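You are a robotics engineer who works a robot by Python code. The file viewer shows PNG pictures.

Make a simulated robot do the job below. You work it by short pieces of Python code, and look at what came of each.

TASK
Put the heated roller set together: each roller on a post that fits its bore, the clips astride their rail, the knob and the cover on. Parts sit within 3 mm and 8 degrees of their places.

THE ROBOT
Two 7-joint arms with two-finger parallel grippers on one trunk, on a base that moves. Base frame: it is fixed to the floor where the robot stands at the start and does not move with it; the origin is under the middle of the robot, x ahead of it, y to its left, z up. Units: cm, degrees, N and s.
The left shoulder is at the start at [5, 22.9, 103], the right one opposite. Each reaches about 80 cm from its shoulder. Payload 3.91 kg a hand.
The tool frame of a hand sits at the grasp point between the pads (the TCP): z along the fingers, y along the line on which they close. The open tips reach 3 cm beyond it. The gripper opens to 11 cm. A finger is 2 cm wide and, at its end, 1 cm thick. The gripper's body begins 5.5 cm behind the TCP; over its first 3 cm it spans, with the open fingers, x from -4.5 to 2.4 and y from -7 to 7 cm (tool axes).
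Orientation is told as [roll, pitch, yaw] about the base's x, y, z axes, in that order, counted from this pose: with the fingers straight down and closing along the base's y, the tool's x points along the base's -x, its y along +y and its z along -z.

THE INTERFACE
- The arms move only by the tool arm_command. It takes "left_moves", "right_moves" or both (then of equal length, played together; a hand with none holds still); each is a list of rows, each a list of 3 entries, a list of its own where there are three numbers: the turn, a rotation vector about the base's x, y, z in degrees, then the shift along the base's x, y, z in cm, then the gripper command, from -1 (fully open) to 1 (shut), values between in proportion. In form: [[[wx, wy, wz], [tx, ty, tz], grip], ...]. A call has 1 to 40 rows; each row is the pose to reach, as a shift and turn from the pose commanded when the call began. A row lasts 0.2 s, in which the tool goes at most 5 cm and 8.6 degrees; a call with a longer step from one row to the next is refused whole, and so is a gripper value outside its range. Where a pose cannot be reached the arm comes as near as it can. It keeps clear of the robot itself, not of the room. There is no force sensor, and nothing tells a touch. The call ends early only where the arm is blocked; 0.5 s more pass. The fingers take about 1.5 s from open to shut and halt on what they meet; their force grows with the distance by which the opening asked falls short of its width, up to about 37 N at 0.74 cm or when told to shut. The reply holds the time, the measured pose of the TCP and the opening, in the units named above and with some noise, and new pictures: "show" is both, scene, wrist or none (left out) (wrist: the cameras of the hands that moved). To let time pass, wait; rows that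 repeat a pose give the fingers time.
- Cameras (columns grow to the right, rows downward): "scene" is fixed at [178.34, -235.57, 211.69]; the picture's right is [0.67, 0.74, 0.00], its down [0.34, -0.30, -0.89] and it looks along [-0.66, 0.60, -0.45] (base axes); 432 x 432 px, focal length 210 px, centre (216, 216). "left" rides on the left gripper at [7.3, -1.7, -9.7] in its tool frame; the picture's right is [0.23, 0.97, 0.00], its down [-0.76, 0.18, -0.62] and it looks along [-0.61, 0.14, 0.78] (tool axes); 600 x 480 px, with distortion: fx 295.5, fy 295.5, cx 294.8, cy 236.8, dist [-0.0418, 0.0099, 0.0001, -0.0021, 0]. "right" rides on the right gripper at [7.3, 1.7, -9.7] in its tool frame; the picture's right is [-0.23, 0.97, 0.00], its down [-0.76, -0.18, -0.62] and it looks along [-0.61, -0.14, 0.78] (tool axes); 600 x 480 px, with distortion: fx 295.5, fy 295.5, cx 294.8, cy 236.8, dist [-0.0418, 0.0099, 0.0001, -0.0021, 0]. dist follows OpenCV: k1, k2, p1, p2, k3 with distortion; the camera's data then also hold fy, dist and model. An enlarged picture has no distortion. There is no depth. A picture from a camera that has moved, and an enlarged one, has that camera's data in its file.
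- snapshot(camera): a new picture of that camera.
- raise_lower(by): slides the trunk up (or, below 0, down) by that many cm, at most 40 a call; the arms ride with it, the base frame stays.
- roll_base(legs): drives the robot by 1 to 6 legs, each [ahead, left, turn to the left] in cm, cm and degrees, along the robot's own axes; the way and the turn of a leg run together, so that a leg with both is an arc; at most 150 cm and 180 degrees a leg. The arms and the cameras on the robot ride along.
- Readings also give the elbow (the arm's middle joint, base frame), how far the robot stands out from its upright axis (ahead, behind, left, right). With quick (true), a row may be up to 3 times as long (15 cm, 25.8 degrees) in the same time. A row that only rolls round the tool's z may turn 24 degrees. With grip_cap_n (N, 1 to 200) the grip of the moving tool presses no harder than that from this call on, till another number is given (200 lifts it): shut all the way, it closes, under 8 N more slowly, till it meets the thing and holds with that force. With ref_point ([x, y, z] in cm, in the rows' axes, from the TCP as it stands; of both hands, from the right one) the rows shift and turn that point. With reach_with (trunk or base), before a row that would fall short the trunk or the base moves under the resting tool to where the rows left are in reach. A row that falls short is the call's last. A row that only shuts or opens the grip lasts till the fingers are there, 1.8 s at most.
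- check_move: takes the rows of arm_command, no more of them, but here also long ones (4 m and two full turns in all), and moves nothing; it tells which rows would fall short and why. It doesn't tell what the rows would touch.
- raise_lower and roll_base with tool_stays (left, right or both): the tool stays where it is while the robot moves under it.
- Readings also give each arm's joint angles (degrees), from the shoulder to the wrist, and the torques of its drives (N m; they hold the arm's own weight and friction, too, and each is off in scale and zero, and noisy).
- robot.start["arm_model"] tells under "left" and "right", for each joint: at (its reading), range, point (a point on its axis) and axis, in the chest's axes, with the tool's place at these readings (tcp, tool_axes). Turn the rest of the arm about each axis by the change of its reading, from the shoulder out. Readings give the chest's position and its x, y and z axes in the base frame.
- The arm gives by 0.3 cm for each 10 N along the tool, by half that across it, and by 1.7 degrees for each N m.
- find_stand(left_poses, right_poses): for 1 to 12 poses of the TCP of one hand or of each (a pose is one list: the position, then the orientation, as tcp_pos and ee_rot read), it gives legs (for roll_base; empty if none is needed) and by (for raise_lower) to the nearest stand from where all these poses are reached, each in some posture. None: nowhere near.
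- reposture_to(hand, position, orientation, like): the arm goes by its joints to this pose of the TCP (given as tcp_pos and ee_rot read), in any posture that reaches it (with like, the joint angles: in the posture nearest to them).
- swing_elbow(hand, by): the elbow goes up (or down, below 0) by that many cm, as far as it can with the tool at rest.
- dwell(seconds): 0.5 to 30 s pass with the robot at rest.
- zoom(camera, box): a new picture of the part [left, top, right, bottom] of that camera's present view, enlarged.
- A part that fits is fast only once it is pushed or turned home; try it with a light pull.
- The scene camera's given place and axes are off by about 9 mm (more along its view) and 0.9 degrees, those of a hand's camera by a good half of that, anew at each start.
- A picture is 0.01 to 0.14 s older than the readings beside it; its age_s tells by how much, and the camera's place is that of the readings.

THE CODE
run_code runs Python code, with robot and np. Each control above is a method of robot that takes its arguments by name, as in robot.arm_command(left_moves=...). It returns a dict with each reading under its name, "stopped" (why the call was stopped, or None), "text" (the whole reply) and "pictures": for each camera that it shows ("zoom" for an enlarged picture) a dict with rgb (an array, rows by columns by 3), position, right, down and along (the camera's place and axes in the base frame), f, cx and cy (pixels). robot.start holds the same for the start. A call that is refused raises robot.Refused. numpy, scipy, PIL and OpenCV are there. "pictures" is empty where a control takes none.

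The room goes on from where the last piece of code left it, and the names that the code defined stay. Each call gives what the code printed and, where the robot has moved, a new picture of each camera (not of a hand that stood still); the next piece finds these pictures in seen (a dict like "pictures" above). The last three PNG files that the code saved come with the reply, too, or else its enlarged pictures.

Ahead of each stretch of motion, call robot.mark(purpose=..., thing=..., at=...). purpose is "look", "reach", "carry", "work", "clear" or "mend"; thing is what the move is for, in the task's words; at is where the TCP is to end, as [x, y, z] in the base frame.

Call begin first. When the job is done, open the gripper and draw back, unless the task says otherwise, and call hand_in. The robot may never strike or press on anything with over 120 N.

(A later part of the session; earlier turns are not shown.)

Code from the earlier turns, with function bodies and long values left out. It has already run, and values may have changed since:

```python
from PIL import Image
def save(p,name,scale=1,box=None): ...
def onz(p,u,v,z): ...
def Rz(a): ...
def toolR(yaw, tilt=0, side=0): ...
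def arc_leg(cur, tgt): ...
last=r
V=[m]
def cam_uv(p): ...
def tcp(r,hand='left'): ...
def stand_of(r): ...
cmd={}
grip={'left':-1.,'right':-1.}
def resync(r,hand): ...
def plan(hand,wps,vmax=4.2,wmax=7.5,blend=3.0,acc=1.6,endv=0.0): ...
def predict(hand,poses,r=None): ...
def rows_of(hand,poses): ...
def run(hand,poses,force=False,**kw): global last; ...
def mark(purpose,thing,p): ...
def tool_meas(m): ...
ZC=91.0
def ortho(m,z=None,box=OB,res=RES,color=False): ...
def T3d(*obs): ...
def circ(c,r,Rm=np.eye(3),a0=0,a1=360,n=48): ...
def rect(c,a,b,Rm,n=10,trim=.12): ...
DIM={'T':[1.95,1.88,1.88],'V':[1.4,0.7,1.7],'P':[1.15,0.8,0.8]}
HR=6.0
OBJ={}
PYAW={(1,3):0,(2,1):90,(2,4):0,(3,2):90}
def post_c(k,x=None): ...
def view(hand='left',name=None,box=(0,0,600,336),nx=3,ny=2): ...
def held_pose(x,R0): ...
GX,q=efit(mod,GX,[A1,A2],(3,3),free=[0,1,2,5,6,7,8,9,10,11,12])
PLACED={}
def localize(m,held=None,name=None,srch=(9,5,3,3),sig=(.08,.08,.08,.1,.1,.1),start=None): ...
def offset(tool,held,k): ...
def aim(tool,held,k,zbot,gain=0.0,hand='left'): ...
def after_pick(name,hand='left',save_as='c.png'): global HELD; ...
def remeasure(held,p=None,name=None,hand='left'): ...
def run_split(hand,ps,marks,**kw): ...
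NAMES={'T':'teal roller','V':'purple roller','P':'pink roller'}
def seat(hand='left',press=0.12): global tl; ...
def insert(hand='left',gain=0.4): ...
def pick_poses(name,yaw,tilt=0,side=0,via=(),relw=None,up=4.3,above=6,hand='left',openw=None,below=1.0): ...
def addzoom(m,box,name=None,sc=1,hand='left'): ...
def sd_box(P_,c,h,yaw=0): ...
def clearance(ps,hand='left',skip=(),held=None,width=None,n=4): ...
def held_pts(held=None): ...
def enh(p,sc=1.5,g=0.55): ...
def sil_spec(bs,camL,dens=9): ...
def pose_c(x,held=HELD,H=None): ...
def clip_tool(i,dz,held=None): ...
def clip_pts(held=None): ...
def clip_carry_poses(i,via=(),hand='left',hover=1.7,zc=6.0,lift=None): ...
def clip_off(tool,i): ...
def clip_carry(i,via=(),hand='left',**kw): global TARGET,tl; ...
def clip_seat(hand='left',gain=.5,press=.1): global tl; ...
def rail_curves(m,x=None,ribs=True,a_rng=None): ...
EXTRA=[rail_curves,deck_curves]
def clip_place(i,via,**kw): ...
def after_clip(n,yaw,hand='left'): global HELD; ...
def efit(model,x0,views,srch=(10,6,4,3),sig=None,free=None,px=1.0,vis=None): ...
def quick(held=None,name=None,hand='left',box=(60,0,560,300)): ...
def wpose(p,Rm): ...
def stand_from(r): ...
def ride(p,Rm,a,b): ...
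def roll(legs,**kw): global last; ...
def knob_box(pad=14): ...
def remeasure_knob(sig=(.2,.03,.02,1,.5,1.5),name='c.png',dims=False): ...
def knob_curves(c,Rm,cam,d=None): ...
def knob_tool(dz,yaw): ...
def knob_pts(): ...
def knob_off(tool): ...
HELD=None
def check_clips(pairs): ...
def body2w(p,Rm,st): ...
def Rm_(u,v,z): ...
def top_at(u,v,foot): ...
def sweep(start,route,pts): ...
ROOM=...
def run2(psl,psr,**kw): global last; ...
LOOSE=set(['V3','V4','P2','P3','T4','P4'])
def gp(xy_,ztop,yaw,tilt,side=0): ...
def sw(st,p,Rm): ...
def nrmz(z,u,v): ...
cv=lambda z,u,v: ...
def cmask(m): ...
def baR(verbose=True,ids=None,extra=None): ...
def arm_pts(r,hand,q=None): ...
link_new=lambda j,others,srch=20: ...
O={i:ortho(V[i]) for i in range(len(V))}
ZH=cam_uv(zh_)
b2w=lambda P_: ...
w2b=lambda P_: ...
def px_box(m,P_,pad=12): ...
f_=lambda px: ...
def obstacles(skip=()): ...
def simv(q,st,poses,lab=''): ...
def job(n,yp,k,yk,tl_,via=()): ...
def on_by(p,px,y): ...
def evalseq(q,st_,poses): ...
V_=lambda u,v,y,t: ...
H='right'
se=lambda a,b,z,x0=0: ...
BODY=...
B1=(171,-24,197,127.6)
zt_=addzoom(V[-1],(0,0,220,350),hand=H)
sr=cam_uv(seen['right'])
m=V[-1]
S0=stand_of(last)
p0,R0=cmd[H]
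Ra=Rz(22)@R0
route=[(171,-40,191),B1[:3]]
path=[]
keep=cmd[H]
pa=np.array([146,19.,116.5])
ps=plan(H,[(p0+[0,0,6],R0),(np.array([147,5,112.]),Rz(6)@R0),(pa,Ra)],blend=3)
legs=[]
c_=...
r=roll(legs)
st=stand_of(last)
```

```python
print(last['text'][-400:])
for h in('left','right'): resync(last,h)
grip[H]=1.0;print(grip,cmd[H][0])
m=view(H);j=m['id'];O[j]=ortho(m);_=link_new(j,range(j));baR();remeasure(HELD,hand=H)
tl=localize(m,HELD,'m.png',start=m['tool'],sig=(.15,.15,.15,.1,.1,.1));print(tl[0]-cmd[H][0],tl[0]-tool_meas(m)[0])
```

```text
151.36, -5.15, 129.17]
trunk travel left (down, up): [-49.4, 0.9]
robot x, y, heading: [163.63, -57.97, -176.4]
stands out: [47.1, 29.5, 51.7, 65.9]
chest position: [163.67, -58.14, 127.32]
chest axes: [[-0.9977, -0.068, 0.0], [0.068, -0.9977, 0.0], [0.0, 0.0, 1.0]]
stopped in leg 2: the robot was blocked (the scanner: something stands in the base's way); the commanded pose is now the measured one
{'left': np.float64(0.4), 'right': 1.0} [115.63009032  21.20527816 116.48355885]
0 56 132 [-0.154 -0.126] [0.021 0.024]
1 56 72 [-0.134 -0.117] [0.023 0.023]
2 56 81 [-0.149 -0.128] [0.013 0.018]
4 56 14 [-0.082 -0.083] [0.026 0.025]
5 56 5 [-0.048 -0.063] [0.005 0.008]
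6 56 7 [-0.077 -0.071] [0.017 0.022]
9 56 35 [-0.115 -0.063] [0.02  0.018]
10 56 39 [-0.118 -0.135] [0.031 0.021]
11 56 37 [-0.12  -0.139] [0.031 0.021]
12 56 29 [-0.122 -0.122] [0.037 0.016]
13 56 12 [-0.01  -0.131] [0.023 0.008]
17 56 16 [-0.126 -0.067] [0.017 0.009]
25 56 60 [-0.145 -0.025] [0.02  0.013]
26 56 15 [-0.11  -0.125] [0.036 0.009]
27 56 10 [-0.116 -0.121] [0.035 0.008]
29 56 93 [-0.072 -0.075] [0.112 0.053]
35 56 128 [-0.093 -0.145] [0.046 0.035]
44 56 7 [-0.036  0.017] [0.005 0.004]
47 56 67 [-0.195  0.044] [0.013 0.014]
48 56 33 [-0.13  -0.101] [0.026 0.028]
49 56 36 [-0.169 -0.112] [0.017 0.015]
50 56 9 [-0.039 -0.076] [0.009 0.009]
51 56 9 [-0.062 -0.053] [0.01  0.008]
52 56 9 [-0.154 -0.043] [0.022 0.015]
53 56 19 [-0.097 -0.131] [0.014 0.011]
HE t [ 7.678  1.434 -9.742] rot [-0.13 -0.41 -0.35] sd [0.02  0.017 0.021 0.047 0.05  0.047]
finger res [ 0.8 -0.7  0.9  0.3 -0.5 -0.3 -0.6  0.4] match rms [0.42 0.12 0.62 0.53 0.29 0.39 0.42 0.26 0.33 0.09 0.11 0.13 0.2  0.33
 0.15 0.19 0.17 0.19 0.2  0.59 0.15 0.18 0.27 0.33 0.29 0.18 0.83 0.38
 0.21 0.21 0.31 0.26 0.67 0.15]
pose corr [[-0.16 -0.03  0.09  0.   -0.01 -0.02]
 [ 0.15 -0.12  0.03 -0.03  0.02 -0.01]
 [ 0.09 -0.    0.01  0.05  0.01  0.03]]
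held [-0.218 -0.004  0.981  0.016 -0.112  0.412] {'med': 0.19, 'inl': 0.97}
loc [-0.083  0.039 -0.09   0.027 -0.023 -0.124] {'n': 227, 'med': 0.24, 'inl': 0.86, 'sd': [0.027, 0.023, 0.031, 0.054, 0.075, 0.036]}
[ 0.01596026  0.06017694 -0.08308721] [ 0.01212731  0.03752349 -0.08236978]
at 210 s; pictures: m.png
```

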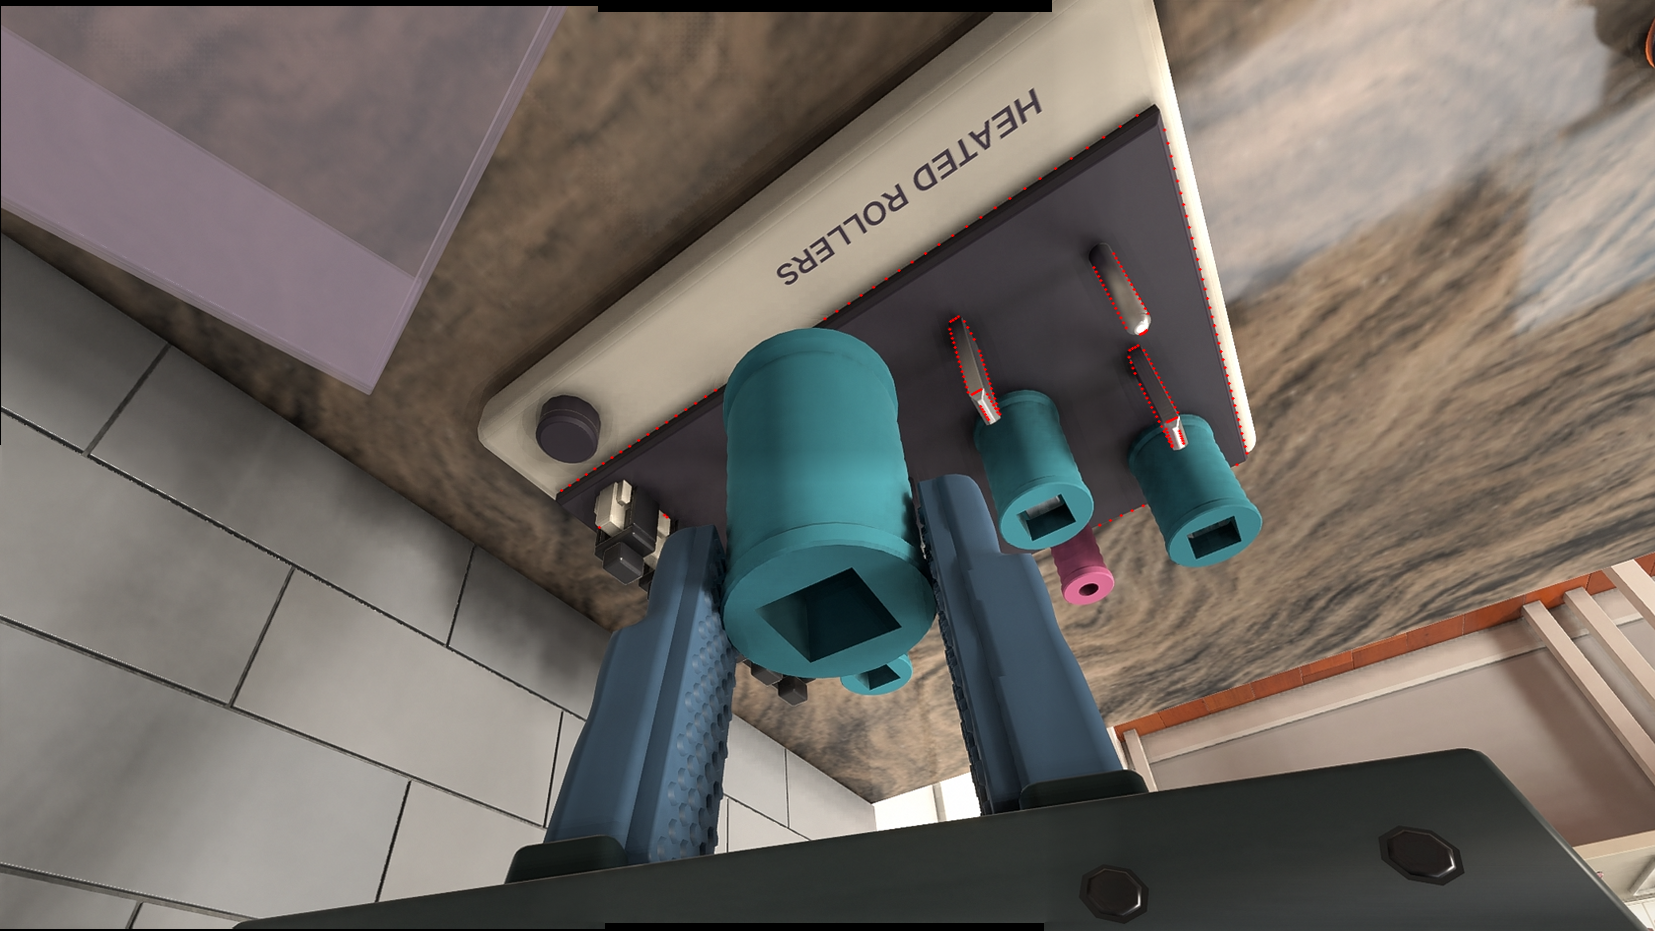

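```python
LOC0=np.array([0.02,0.03,-0.06]);BIAS=np.array([0.0,0.05,-0.05])
def carry2(k,wps,yaw_add,hover=0.35,clear=2.0):
    c,Rr=held_pose(HELD['x'],HELD['R0']);Rt=Rz(GX[2]+PYAW.get(k,0)+yaw_add)@Rr.T
    ph=post_c(k)+[0,0,GX[6]+hover]-Rt@(c-Rr[:,2]*HR)-BIAS
    return plan(H,list(wps)+[(ph+[0,0,clear],Rt),(ph,Rt,None,.6)],blend=3.0),ph,Rt
def do_carry(k,ps,ph):
    global tl,TARGET
    TARGET=k;mark('carry',NAMES[HELD['kind']],ph-[0,0,5.4]);run(H,ps)
    tl=quick(HELD,'m.png',H);remeasure(HELD,name='c.png',hand=H);offset(tl,HELD,k)
ps,ph,Rt=carry2((3,3),[],-90);print(ph,np.degrees(np.arctan2(-Rt[1,0],-Rt[0,0])),predict(H,ps),clearance(ps,H,held=held_pts(HELD),width=3.7))
print(robot.check_move(right_moves=rows_of(H,ps+[(ph-[0,0,5.5],Rt,1.)]))['text'])
do_carry((3,3),ps,ph)
```

```text
[105.93842654  24.940263   107.99390824] 162.0224445825923 {'err': np.float64(0.01), 'elbow_v': np.float64(22.2), 'elbow_z': np.float64(129.0), 'margin': array([51., 63., 34., 40., 67., 28.,  1.]), 'q': array([  99.4,   64.7, -112.1,   41.8,  -79.6,   68.7, -171.3]), 'n': 9} [((0.68, 8), ('held', (3, 3))), ((2.87, 8), ('held', (3, 2))), ((3.37, 8), ('held', (2, 3))), ((3.42, 8), ('held', (3, 4)))]
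every row is in reach
t 211.8 rows 9 tcp [105.98  24.95 107.89] dp [ 0.04  0.01 -0.1 ] dw [-0.1 -0.1  0.1] grip 3.66 q [98.1, 65.0, -109.7, 42.1, -81.0, 69.2, -171.1] elbow [140.  16. 129.] stopped None
loc [-0.003  0.058  0.015 -0.073 -0.039 -0.035] {'n': 247, 'med': 0.34, 'inl': 0.85, 'sd': [0.01, 0.009, 0.012, 0.041, 0.051, 0.027]}
tool-cmd [ 0.081  0.093 -0.157] [-0.09 -0.09 -0.01]
held [-0.214 -0.004  0.979  0.031 -0.095  0.43 ] {'med': 0.19, 'inl': 0.97}
bottom-post [0.099 0.032 0.243] above deck 5.27 lean [-0.12  0.08] yaw -0.00
at 212 s; pictures: scene, right, m.png, c.png
```

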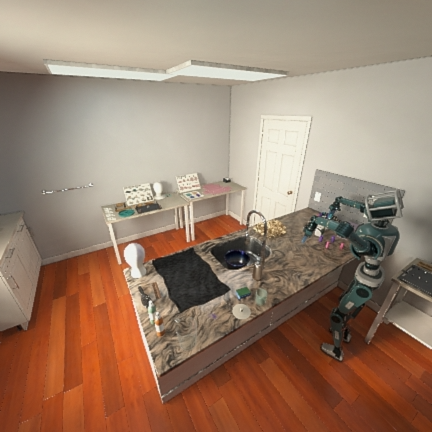

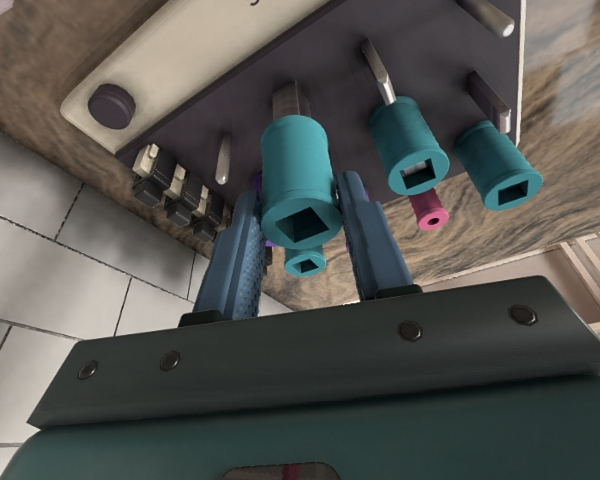

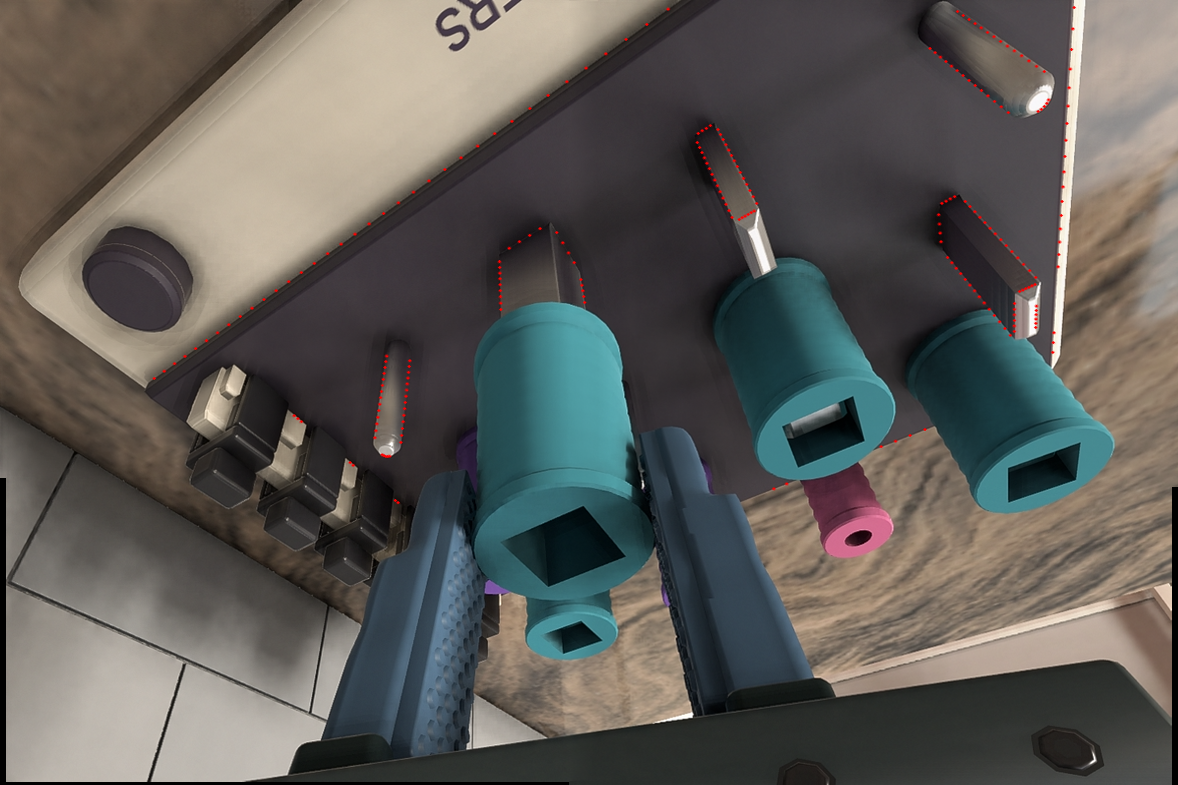

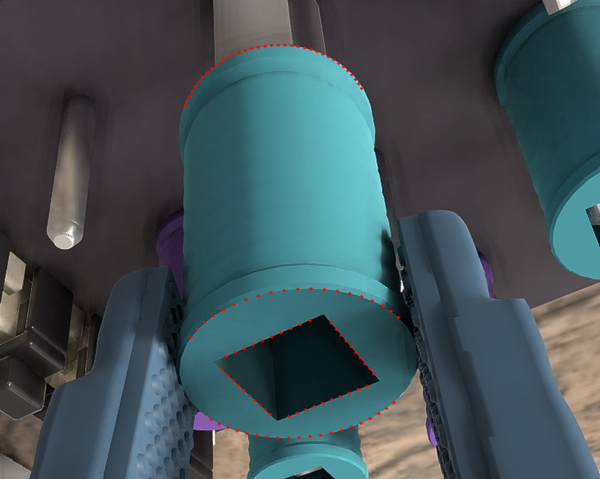

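```python
ok=insert(H,0.7);print(ok)
```

```text
shift [-0.061 -0.028 -0.277]
t 213.3 rows 5 tcp [105.74  24.99 106.44] dp [-0.14  0.08  0.02] dw [-0.  -0.1  0.1] grip 3.66 q [95.6, 64.4, -109.4, 41.1, -79.9, 67.3, -171.6] elbow [140.  16. 128.] stopped None
loc [ 0.029 -0.003  0.01  -0.087 -0.007 -0.054] {'n': 231, 'med': 0.49, 'inl': 0.81, 'sd': [0.01, 0.009, 0.012, 0.048, 0.056, 0.03]}
tool-cmd [ 0.022  0.089 -0.076] [-0.12 -0.08  0.02]
held [-0.215 -0.004  0.981  0.037 -0.086  0.434] {'med': 0.17, 'inl': 0.97}
bottom-post [-0.026 -0.004 -1.253] above deck 3.78 lean [-0.09  0.11] yaw 0.02
[11.12, -1.2, 4.3, -1.31, -0.03, -0.47, -0.01]
bottom-post [-0.026 -0.004 -1.253] above deck 3.78 lean [-0.09  0.11] yaw 0.02
t 214.7 rows 6 tcp [105.97  24.9  102.65] dp [ 0.09 -0.01  0.13] dw [-0. -0. -0.] grip 3.66 q [89.5, 63.2, -108.5, 39.0, -77.3, 62.8, -172.6] elbow [139.  16. 127.] stopped None
loc [-0.078  0.042 -0.003  0.016  0.013 -0.044] {'n': 202, 'med': 0.46, 'inl': 0.8, 'sd': [0.007, 0.006, 0.01, 0.041, 0.058, 0.03]}
tool-cmd [0.025 0.084 0.03 ] [-0.01  0.02 -0.06]
held [-0.218 -0.005  0.984  0.037 -0.145  0.433] {'med': 0.14, 'inl': 0.99}
bottom-post [-0.039  0.002 -5.045] above deck -0.02 lean [0.03 0.05] yaw -0.04
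[10.4, -0.07, 3.67, -0.91, 0.06, -0.47, 0.09]
True
at 215 s; pictures: scene, right, m.png, c.png
```

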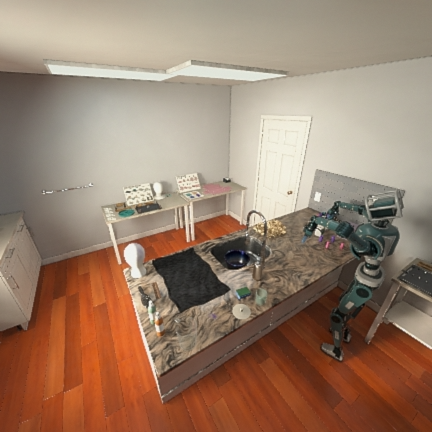

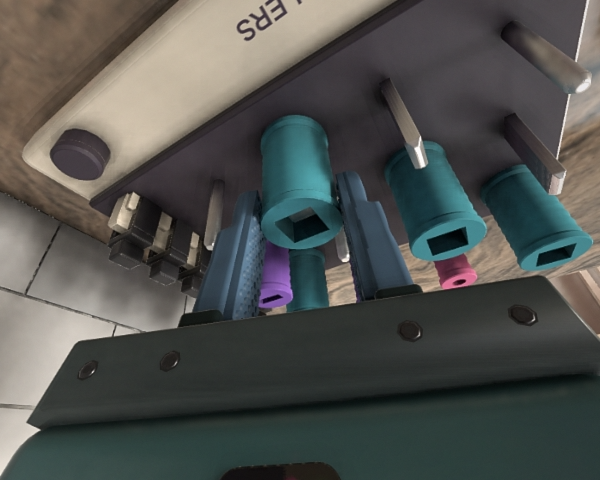

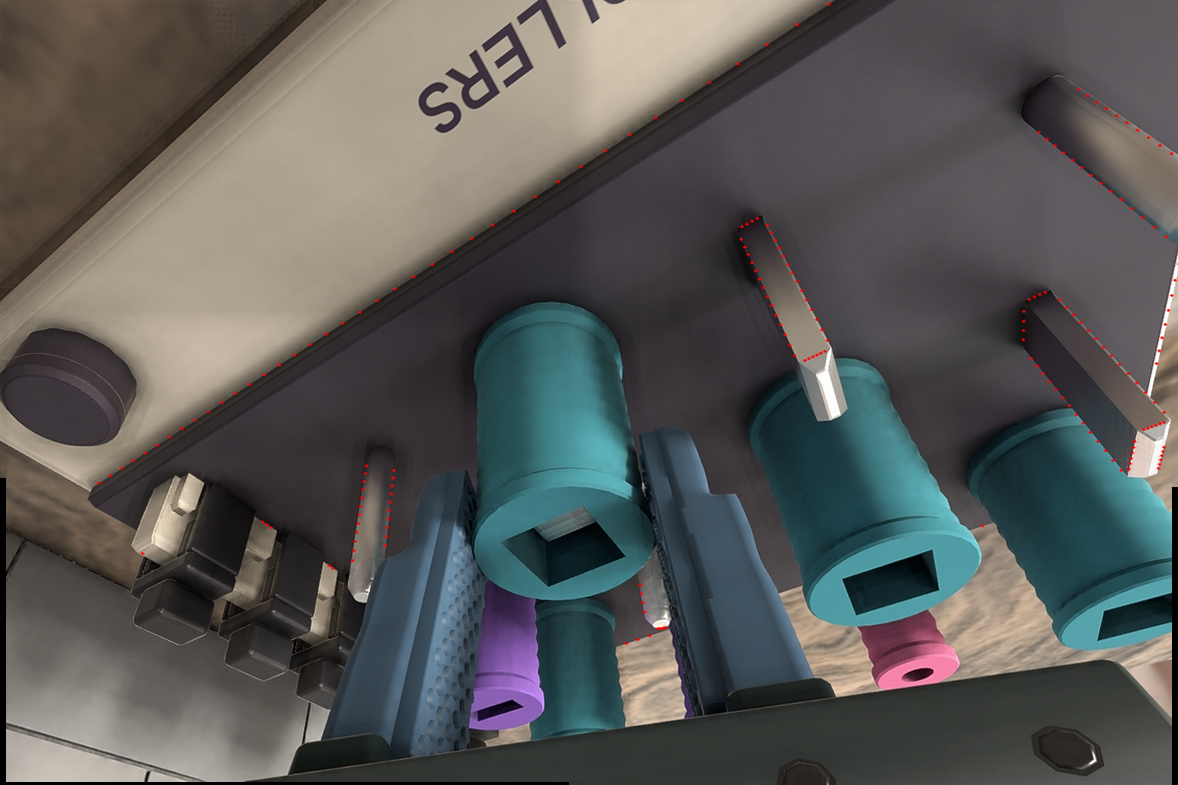

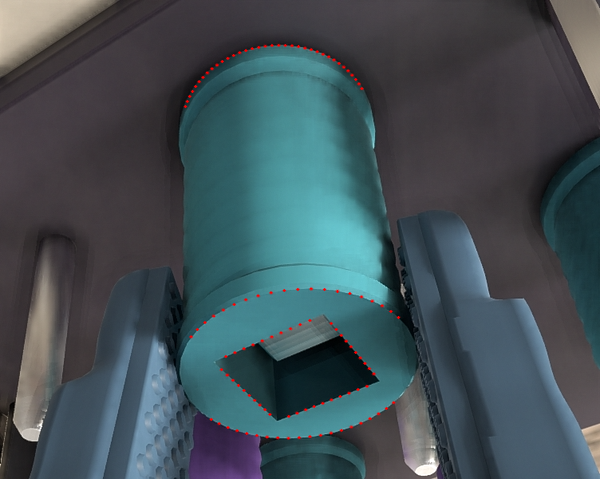

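```python
PLACED[(3,3)]='T';BIAS=np.array([0.03,0.085,-0.05]);LOC0=np.array([0.0,0.06,-0.05])
B=stand_of(last);print(B)
ps,pg,Rg=pick_poses('P2',95,30,via=[((124,10,107.5),toolR(128,23))],relw=4.5,hand=H,above=6)
print(len(ps),predict(H,ps));print(clearance(ps[:-1],H,skip=('P2',(3,3)),n=6))
q=predict(H,ps)['q'];_=simv(q,B,job('P2',95,(2,3),150,30,[(127,5,120)])[2:])
print(robot.check_move(right_moves=rows_of(H,ps))['text'])
```

```text
(np.float64(171.55764653084267), np.float64(-27.35414990085506), np.float64(-165.60093531331188), np.float64(127.32))
22 {'err': np.float64(0.01), 'elbow_v': np.float64(23.2), 'elbow_z': np.float64(121.5), 'margin': array([77., 56., 46., 17., 48.,  2.,  0.]), 'q': array([  78.3,   33.1, -100.7,  111.5, -105.5,  107.9,    0.4]), 'n': 22}
[((1.18, 0), ('fingers', (3, 2))), ((1.71, 1), ('fingers', (3, 4))), ((2.23, 10), ('body', 'bottle')), ((2.41, 0), ('fingers', (2, 2))), ((3.64, 1), ('fingers', (2, 3))), ((3.66, 0), ('fingers', 'deck'))]
P2 lift   [ 85  35 -95 116 -97 115   1] err 0.0 mg   0 sw 35.9 elbow [131.   2. 125.] zmin 123 vmax 2
via       [  95   83  -98  131 -117  103  -60] err 0.0 mg   1 sw 28.9 elbow [148.  22. 128.] zmin 126 vmax 22
(2, 3)^   [  91   62  -96   42 -100   60 -151] err 0.0 mg  16 sw 58.3 elbow [139.  15. 127.] zmin 127 vmax 22
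(2, 3)    [  82   60  -96   39  -97   51 -151] err 0.0 mg  21 sw 58.9 elbow [138.  14. 125.] zmin 125 vmax 15
(2, 3)^   [  89   62  -96   42  -99   58 -151] err 0.0 mg  21 sw 58.4 elbow [139.  15. 127.] zmin 126 vmax 15
every row is in reach
at 215 s; pictures: scene
```

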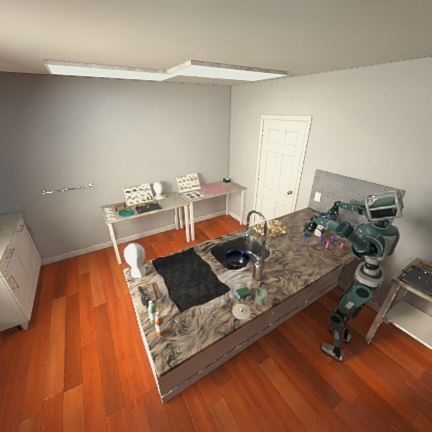

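```python
for yw in(110,120,130):
    ps,pg,Rg=pick_poses('P2',yw,30,via=[((126.5,10,107.5),toolR((yw*2+160)/3,23))],relw=4.5,hand=H,above=6)
    print(yw,len(ps),predict(H,ps));print(clearance(ps[:-1],H,skip=('P2',(3,3)),n=5))
    q=predict(H,ps)['q'];_=simv(q,B,job('P2',yw,(2,3),150,30,[(127,6,(yw*2+150)/3)])[2:5])
```

```text
110 22 {'err': np.float64(0.01), 'elbow_v': np.float64(23.7), 'elbow_z': np.float64(121.6), 'margin': array([77., 53., 44., 12., 48.,  3.,  0.]), 'q': array([  78.6,   33.8, -102.6,  116.9, -112.3,  107.4,   -9.8]), 'n': 22}
[((1.18, 0), ('fingers', (3, 2))), ((1.71, 1), ('fingers', (3, 4))), ((2.41, 0), ('fingers', (2, 2))), ((3.64, 1), ('fingers', (2, 3))), ((3.66, 0), ('fingers', 'deck'))]
P2 lift   [  85   35  -96  121 -103  114  -10] err 0.0 mg   1 sw 33.4 elbow [131.   3. 125.] zmin 123 vmax 3
via       [  96   86  -98  132 -118  101  -65] err 0.0 mg   2 sw 28.5 elbow [149.  22. 127.] zmin 126 vmax 22
(2, 3)^   [  91   62  -96   42 -100   60 -151] err 0.0 mg  17 sw 58.3 elbow [139.  15. 127.] zmin 127 vmax 23
120 22 {'err': np.float64(0.01), 'elbow_v': np.float64(23.9), 'elbow_z': np.float64(121.5), 'margin': array([77., 52., 44., 10., 46.,  4.,  0.]), 'q': array([  78.4,   34.9, -103.4,  120.7, -117.4,  106.8,  -17. ]), 'n': 22}
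[((1.18, 0), ('fingers', (3, 2))), ((1.71, 1), ('fingers', (3, 4))), ((2.41, 0), ('fingers', (2, 2))), ((3.64, 1), ('fingers', (2, 3))), ((3.66, 0), ('fingers', 'deck'))]
P2 lift   [  85   36  -97  125 -108  113  -18] err 0.0 mg   2 sw 31.6 elbow [132.   3. 125.] zmin 123 vmax 3
via       [  95   88  -98  134 -120   98  -72] err 0.0 mg   3 sw 27.6 elbow [151.  23. 127.] zmin 126 vmax 23
(2, 3)^   [  91   62  -96   42 -100   60 -151] err 0.0 mg  16 sw 58.3 elbow [139.  15. 127.] zmin 127 vmax 23
130 22 {'err': np.float64(0.01), 'elbow_v': np.float64(24.0), 'elbow_z': np.float64(121.5), 'margin': array([77., 50., 43.,  7., 41.,  5.,  0.]), 'q': array([  78.1,   36.5, -104.3,  124.4, -122.7,  105.6,  -24.7]), 'n': 22}
[((1.18, 0), ('fingers', (3, 2))), ((1.71, 1), ('fingers', (3, 4))), ((2.41, 0), ('fingers', (2, 2))), ((3.64, 1), ('fingers', (2, 3))), ((3.66, 0), ('fingers', 'deck'))]
P2 lift   [  85   38  -97  129 -112  112  -26] err 0.0 mg   3 sw 29.9 elbow [132.   4. 125.] zmin 123 vmax 4
via       [  95   91  -98  135 -121   94  -79] err 0.0 mg   5 sw 26.9 elbow [152.  23. 127.] zmin 126 vmax 23
(2, 3)^   [  91   62  -95   42 -100   60 -151] err 0.0 mg  14 sw 58.3 elbow [139.  15. 127.] zmin 127 vmax 23
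at 215 s; pictures: none, as the robot has not moved
```

```python
ps,pg,Rg=pick_poses('P2',115,30,via=[((126.5,10,107.5),toolR(130,23))],relw=4.5,hand=H,above=6)
run_split(H,ps,[(0,'clear',NAMES['T']),(1,'reach',NAMES['P'])])
LOOSE.discard('P2');after_pick('P2',H)
```

```text
t 215.3 rows 1 tcp [105.93  24.84 102.35] dp [ 0.05 -0.07 -0.17] dw [ 0.1 -0.1  0.1] grip 4.47 q [89.6, 63.4, -108.6, 39.7, -77.6, 62.6, -172.1] elbow [139.  16. 127.] stopped None
t 220.8 rows 21 tcp [132.03 -17.7   98.21] dp [0.05 0.22 0.01] dw [ 0.1 -0.2  0.1] grip 2.22 q [91.5, 30.3, -117.3, 119.0, -107.1, 96.0, -8.9] elbow [131.   0. 127.] stopped None
expected [-0.449  0.045  1.143]
held [-0.446 -0.003  1.11   0.    -0.084  0.068] {'med': 0.17, 'inl': 0.98}
top in room [131.64 -16.92  97.47] lean [0.04 0.09]
at 221 s; pictures: scene, right, c.png
```

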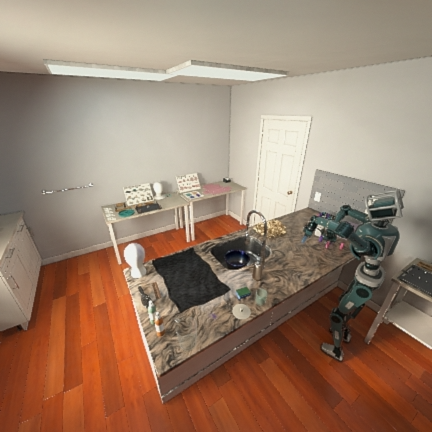

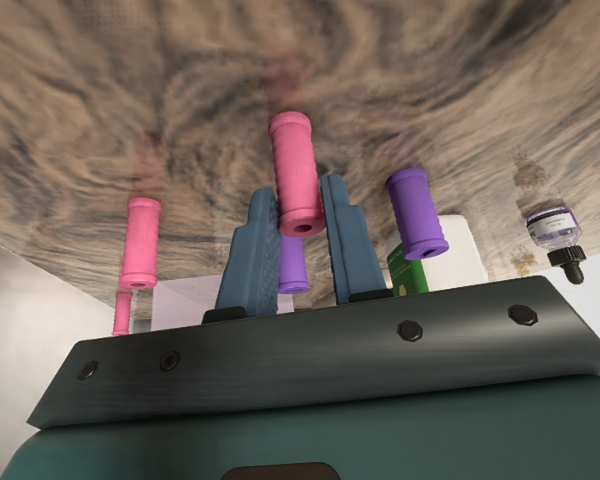

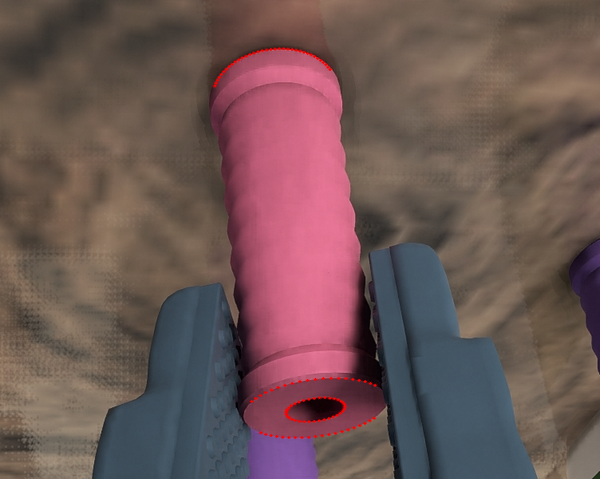

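```python
mP2=V[-1];zP4a=addzoom(mP2,(90,275,165,345),hand=H);save(zP4a,'z.png')
p0,R0=cmd[H]
wps=[(p0+[0,0,4],R0),(np.array([131,-12,107.]),R0),(np.array([126,7,109.]),toolR(128,30))]
ps,ph,Rt=carry2((2,3),wps,35);print(ph,len(ps),predict(H,ps),clearance(ps,H,held=held_pts(HELD),width=2.2,skip=('counter',),n=6))
print(robot.check_move(right_moves=rows_of(H,ps+[(ph-[0,0,5.5],Rt,1.)]))['text'])
```

```text
[100.67713226  24.56725918 107.84189267] 21 {'err': np.float64(0.01), 'elbow_v': np.float64(22.8), 'elbow_z': np.float64(127.6), 'margin': array([53., 54., 26., 11., 43., 14., 21.]), 'q': array([  98.5,   60.2, -117.2,   42.1,  -86.9,   53. , -150.6]), 'n': 21} [((0.73, 20), ('held', (2, 3))), ((1.34, 15), ('held', (3, 3))), ((2.11, 15), ('held', (2, 2))), ((2.17, 14), ('held', (3, 2))), ((2.45, 10), ('body', 'bottle')), ((3.03, 19), ('held', (1, 3)))]
every row is in reach
at 221 s; pictures: scene, z.png
```

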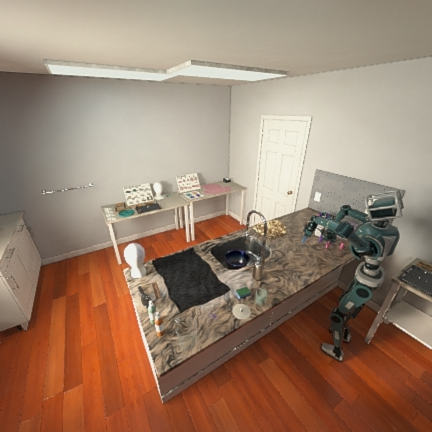

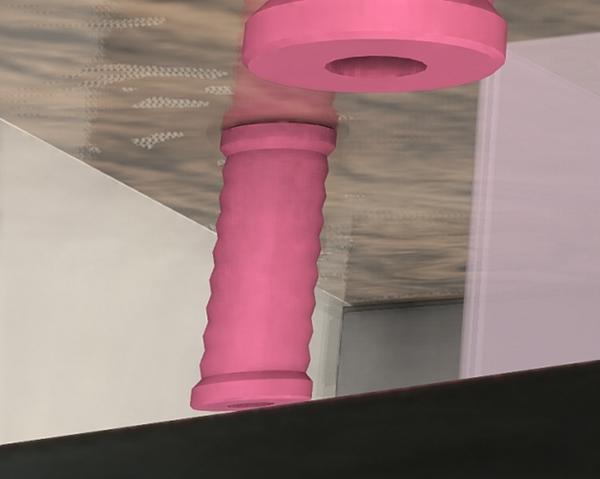

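```python
wps=[(p0+[0,0,4],R0),(np.array([131,-12,107.]),R0),(np.array([126,10,109.5]),toolR(130,30))]
ps,ph,Rt=carry2((2,3),wps,35,clear=2.2);print(clearance(ps,H,held=held_pts(HELD),width=2.2,skip=('counter',),n=5))
do_carry((2,3),ps,ph)
```

```text
[((0.73, 20), ('held', (2, 3))), ((1.52, 14), ('held', (3, 3))), ((2.46, 14), ('held', (3, 2))), ((2.46, 15), ('held', (2, 2))), ((3.03, 19), ('held', (1, 3)))]
t 225.4 rows 21 tcp [100.87  24.54 107.96] dp [ 0.19 -0.02  0.12] dw [-0.1  0.1 -0.1] grip 2.22 q [97.6, 60.9, -114.8, 42.7, -88.7, 53.6, -150.1] elbow [139.  15. 129.] stopped None
loc [ 0.009  0.093 -0.051  0.02   0.003 -0.023] {'n': 74, 'med': 0.37, 'inl': 0.97, 'sd': [0.02, 0.021, 0.018, 0.054, 0.055, 0.081]}
tool-cmd [0.141 0.153 0.011] [-0.14  0.11 -0.13]
held [-0.433 -0.004  1.12   0.     0.039  0.178] {'med': 0.18, 'inl': 0.93}
bottom-post [0.12  0.054 0.397] above deck 5.43 lean [-0.03  0.1 ] yaw 34.81
at 225 s; pictures: scene, right, m.png, c.png
```

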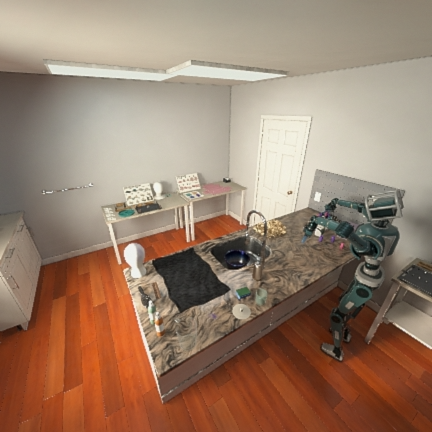

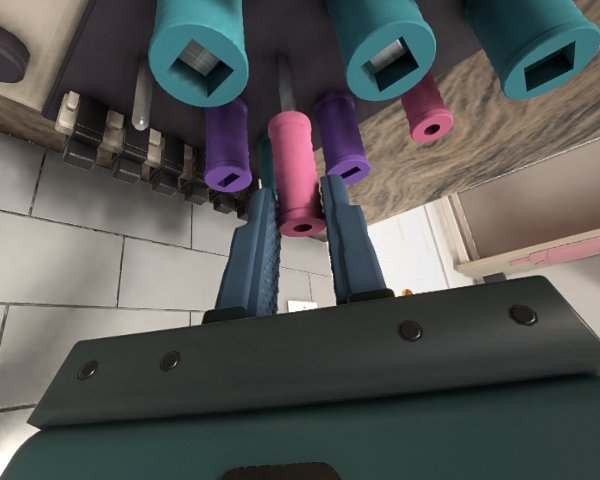

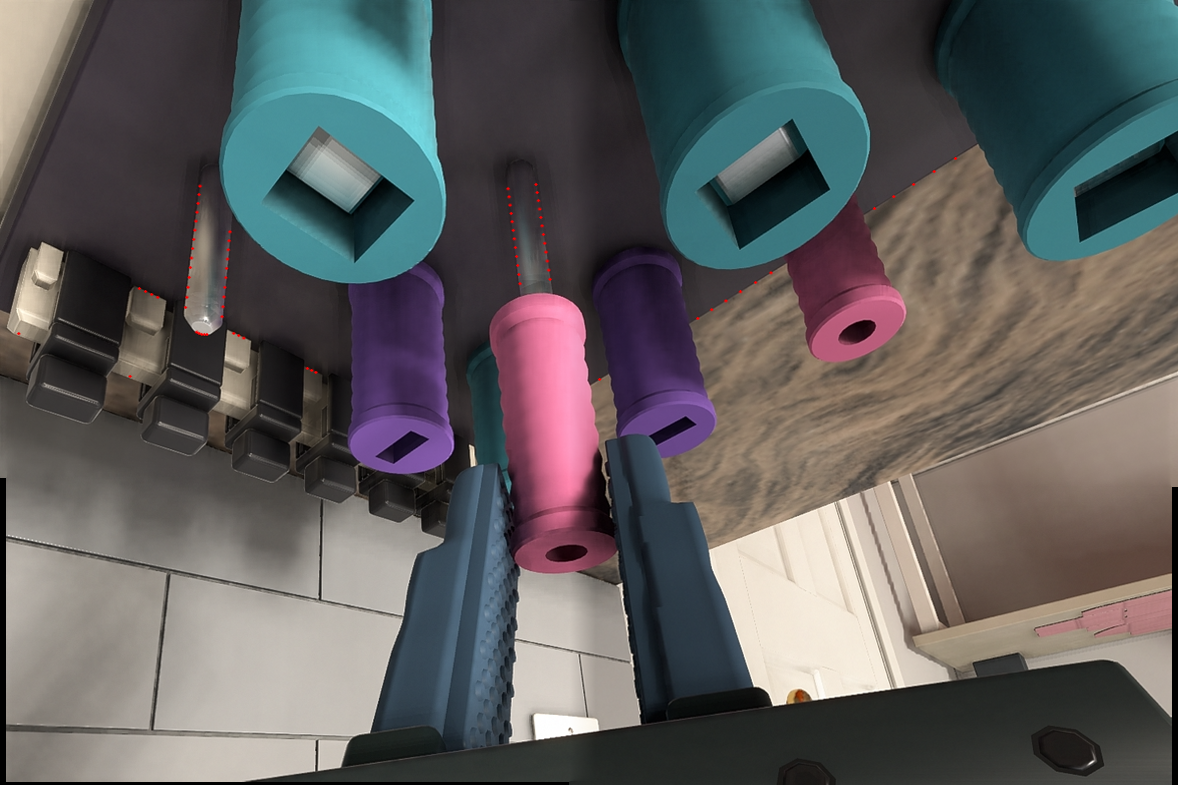

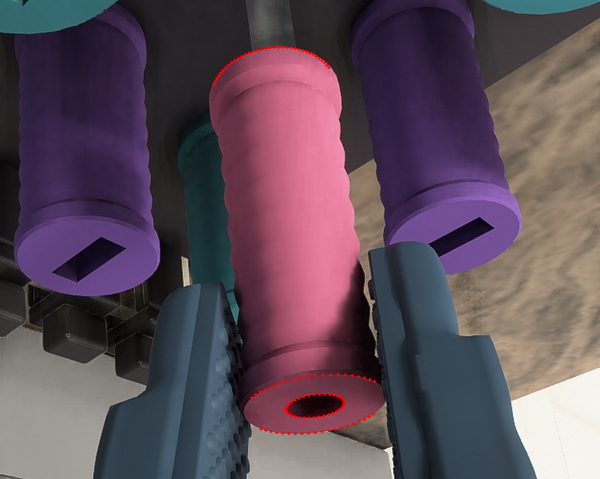

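```python
def placed_curves(m):
    cs=[]
    for k,kind in PLACED.items():
        c=post_c(k)+[0,0,GX[5]+HR];Rm=Rz(GX[2]+PYAW.get(k,0));r,a,b=DIM[kind]
        cs+=[circ(c,r,Rm,n=20)]+([circ(c,a/2,Rm,n=10)] if kind=='P' else [s_[::max(1,len(s_)//4)] for s_ in rect(c,a,b,Rm)])
    return cs
EXTRA.append(placed_curves)
m=V[-1];p,Rm=tool_meas(m);tl=localize(m,HELD,'m.png',start=(p+LOC0,Rm),sig=(.08,.08,.08,.07,.07,.1));print(tl[0]-cmd[H][0]);offset(tl,HELD,(2,3))
p0,R0=cmd[H];print(clearance([(p0-[0,0,d],R0,1.) for d in(2,4,5.5)],H,width=3.0,skip=((2,3),),n=6))
```

```text
loc [-0.001  0.13  -0.043 -0.085 -0.04  -0.158] {'n': 276, 'med': 0.64, 'inl': 0.64, 'sd': [0.011, 0.007, 0.007, 0.038, 0.049, 0.05]}
[0.13097579 0.18989469 0.01971242]
bottom-post [0.116 0.081 0.403] above deck 5.43 lean [-0.08  0.2 ] yaw 34.67
[((-0.01, 2), ('fingers', (2, 2))), ((1.13, 2), ('fingers', (3, 3))), ((1.27, 2), ('fingers', (2, 4))), ((1.99, 1), ('fingers', (1, 3))), ((3.54, 2), ('fingers', 'deck')), ((3.71, 2), ('fingers', (1, 2)))]
at 225 s; pictures: m.png
```

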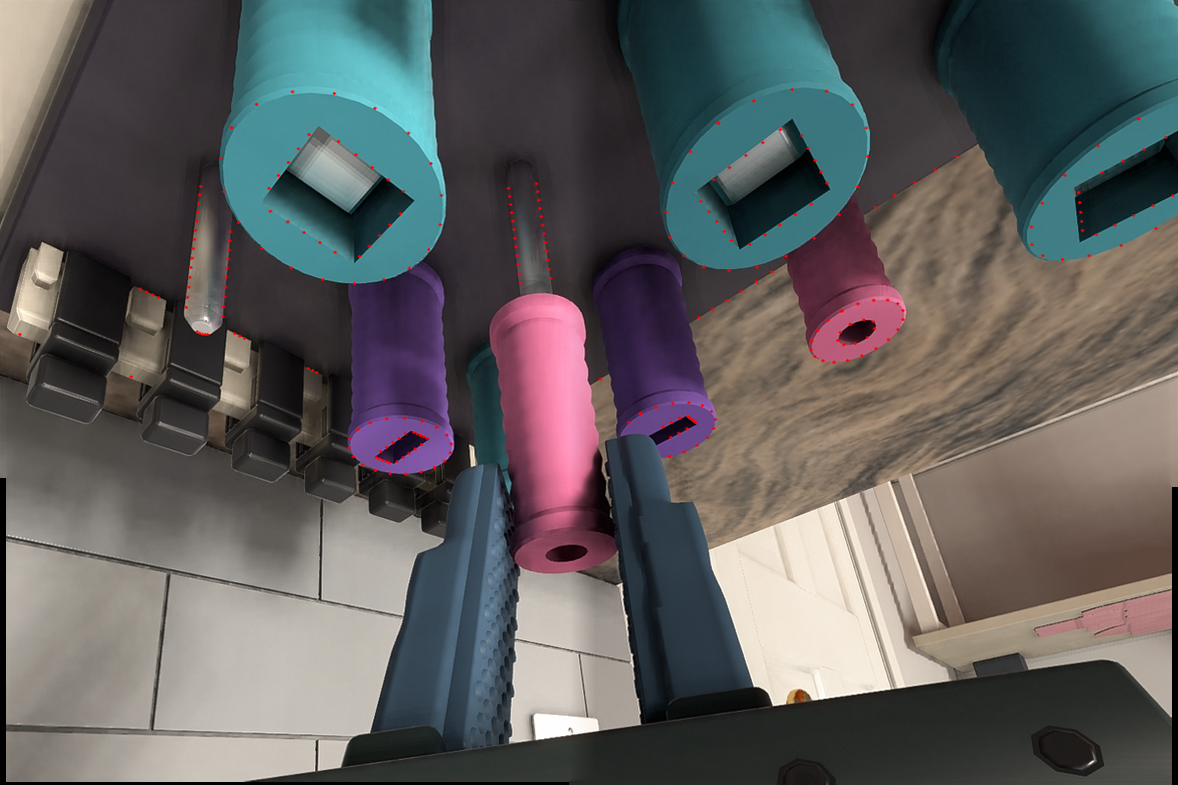

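```python
def engage2(dyaw=0,gain=0.5,depth=1.3,test=False):
    global tl
    pc,Rn=aim(tl,HELD,TARGET,GX[6],gain,H);c,Rr=held_pose(HELD['x'],HELD['R0']);b=c-Rr[:,2]*HR;bot=pc+Rn@b
    P_=lambda d,a:(bot-[0,0,d]-Rz(a)@Rn@b,Rz(a)@Rn,1.)
    ps=([P_(-.35,dyaw*.6),P_(-.28,dyaw)] if dyaw else [])+[P_(d,dyaw) for d in(-.15,.05,.3,.65,depth)]
    if test: return ps,P_(5.1,dyaw)
    run(H,ps);tl=quick(HELD,'m.png',H);remeasure(HELD,name='c.png',hand=H);offset(tl,HELD,TARGET);print(last[H+'_joint torques'])
def insert2(dyaw=0,gain=.5):
    x0=HELD['x'].copy();engage2(dyaw,gain);d=HELD['x']-x0;ez=(tl[0]-cmd[H][0])[2]-BIAS[2]
    if ez<0.25 and np.abs(d[:3]).max()<0.12 and np.abs(d[4:6]).max()<1.5: seat(H);return True
    print('NOT FREE',ez,d);return False
ps,pe=engage2(-8,test=True);print(predict(H,ps+[pe]),clearance([(pe[0]+BIAS,pe[1],1.)],H,width=2.85,skip=((2,3),)))
print(insert2(-8,.5))
```

```text
{'err': np.float64(0.0), 'elbow_v': np.float64(14.2), 'elbow_z': np.float64(126.3), 'margin': array([72., 79., 30., 35., 73., 60., 28.]), 'q': array([  89.5,   56.1, -116.1,   37.2,  -88.2,   49.2, -140.1]), 'n': 8} [((0.27, 0), ('fingers', (2, 2))), ((0.76, 0), ('fingers', (3, 3))), ((1.35, 0), ('fingers', (2, 4))), ((1.64, 0), ('fingers', (1, 3)))]
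t 227.2 rows 7 tcp [100.62  24.45 106.08] dp [ 0.07  0.04 -0.09] dw [-0.3 -0.2  0.2] grip 2.22 q [94.9, 57.9, -115.9, 40.1, -90.5, 53.6, -140.3] elbow [137.  14. 128.] stopped None
loc [ 0.04   0.069  0.058 -0.07  -0.026 -0.168] {'n': 228, 'med': 0.58, 'inl': 0.64, 'sd': [0.01, 0.006, 0.008, 0.037, 0.048, 0.055]}
tool-cmd [ 0.065  0.136 -0.078] [-0.26 -0.07  0.02]
held [-0.435 -0.003  1.124  0.     0.036  0.215] {'med': 0.14, 'inl': 0.95}
bottom-post [-0.007 -0.033 -1.369] above deck 3.66 lean [-0.1   0.28] yaw 26.96
[12.81, -1.46, 3.98, -2.33, -0.15, -0.52, -0.01]
bottom-post [-0.007 -0.033 -1.369] above deck 3.66 lean [-0.1   0.28] yaw 26.96
t 228.5 rows 6 tcp [100.64  24.43 102.53] dp [0.09 0.02 0.14] dw [-0.1  0.1  0. ] grip 2.22 q [89.2, 56.3, -115.0, 37.2, -88.7, 49.5, -140.4] elbow [137.  13. 126.] stopped None
loc [-0.034 -0.    -0.001 -0.086 -0.164 -0.36 ] {'n': 195, 'med': 0.36, 'inl': 0.88, 'sd': [0.007, 0.005, 0.005, 0.039, 0.033, 0.046]}
tool-cmd [0.095 0.106 0.056] [-0.2  -0.08 -0.25]
held [-0.439 -0.003  1.129  0.     0.053  0.242] {'med': 0.14, 'inl': 0.95}
bottom-post [ 0.025 -0.048 -5.018] above deck 0.01 lean [-0.14  0.23] yaw 26.68
[11.43, -0.18, 3.14, -2.44, -0.05, -0.33, -0.04]
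True
at 229 s; pictures: scene, right, m.png, c.png
```

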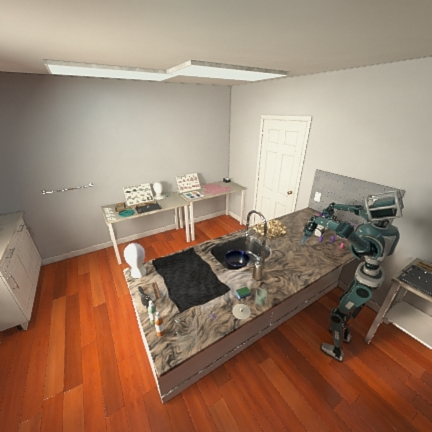

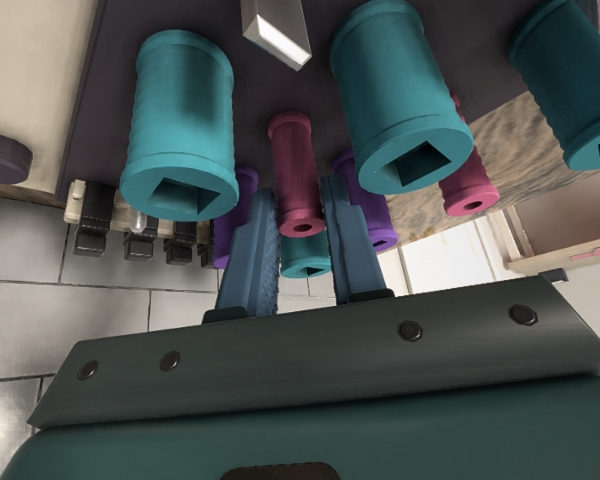

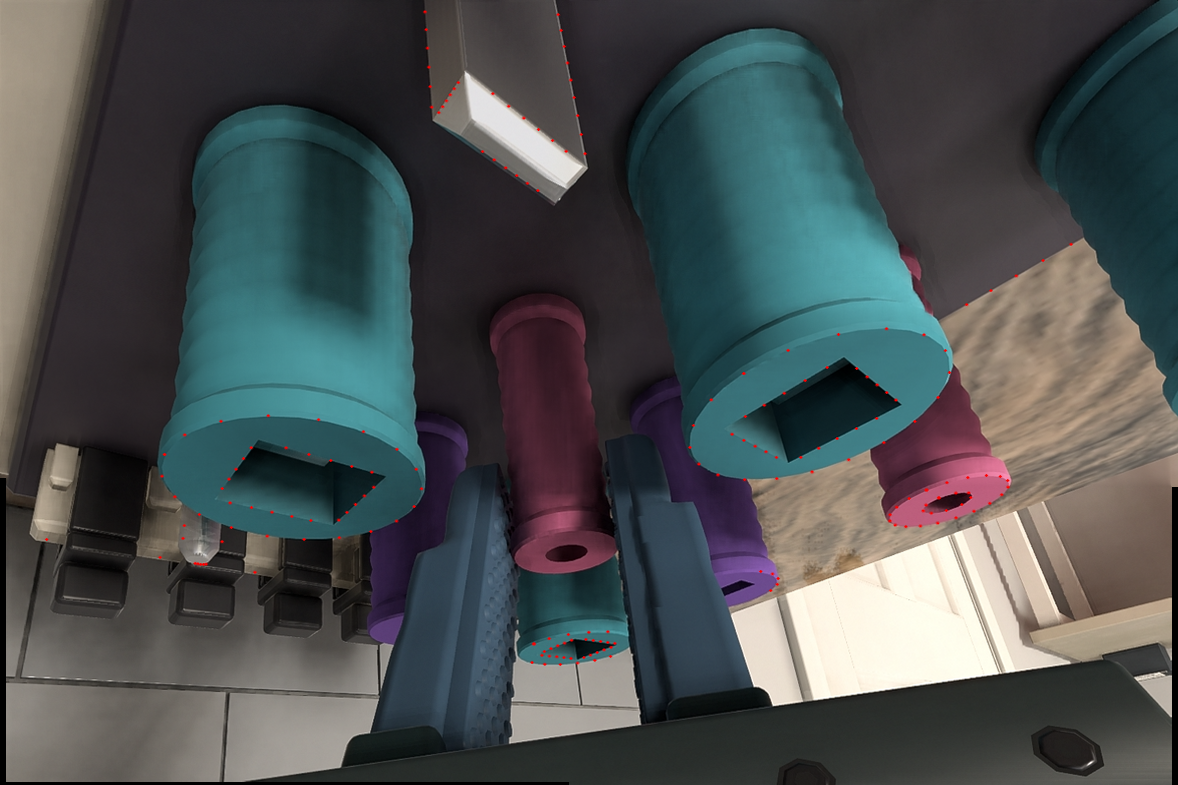

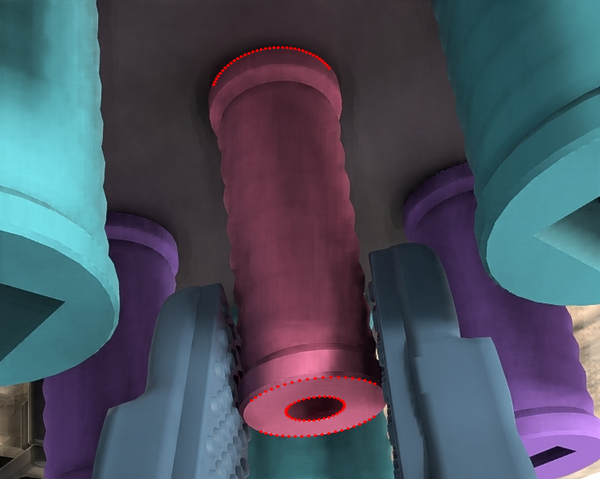

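```python
PLACED[(2,3)]='P';BIAS=np.array([0.06,0.11,-0.05]);LOC0=np.array([0.0,0.1,-0.05])
ywV=165-((90-OBJ['V3'][3])%180);print(ywV)
ps,pg,Rg=pick_poses('V3',ywV,22,via=[((126,10,107.5),toolR(112,25)),((128.5,-6,106.5),toolR(90,22))],relw=2.85,hand=H,above=6)
print(len(ps),predict(H,ps));print(clearance(ps[:-1],H,skip=('V3',(2,3)),n=6))
q=predict(H,ps)['q'];_=simv(q,B,job('V3',ywV,(2,1),165,22,[(128,-6,95),(125,9,130)])[2:])
print(robot.check_move(right_moves=rows_of(H,ps))['text'])
```

```text
81.13533892764845
22 {'err': np.float64(0.0), 'elbow_v': np.float64(22.8), 'elbow_z': np.float64(126.2), 'margin': array([55., 59., 25., 21., 48., 18., 32.]), 'q': array([  94.4,   37.7, -117.1,   93.9,  -92.4,   87. ,  -10.8]), 'n': 22}
[((0.2, 0), ('fingers', (2, 2))), ((0.77, 0), ('fingers', (3, 3))), ((0.88, 14), ('body', 'bottle')), ((1.43, 0), ('fingers', (2, 4))), ((1.64, 0), ('fingers', (1, 3))), ((3.09, 4), ('fingers', (3, 2)))]
V3 lift   [ 102   40 -114   98  -87   94  -12] err 0.0 mg  21 sw 43.2 elbow [133.   6. 132.] zmin 130 vmax 6
via       [ 112   58 -116  122  -91   99  -20] err 0.0 mg  16 sw 33.2 elbow [138.  14. 133.] zmin 132 vmax 14
via       [ 119   92 -118  124 -112   93  -84] err 0.0 mg  16 sw 32.4 elbow [152.  23. 127.] zmin 127 vmax 23
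(2, 1)^   [ 103   57 -116   52  -84   63 -156] err 0.0 mg  16 sw 56.5 elbow [137.  13. 131.] zmin 128 vmax 23
(2, 1)    [  94   56 -117   50  -82   54 -155] err 0.0 mg  17 sw 57.0 elbow [137.  13. 128.] zmin 128 vmax 13
(2, 1)^   [ 101   57 -117   52  -84   60 -155] err 0.0 mg  17 sw 56.6 elbow [137.  13. 130.] zmin 129 vmax 13
every row is in reach
at 229 s; pictures: scene
```

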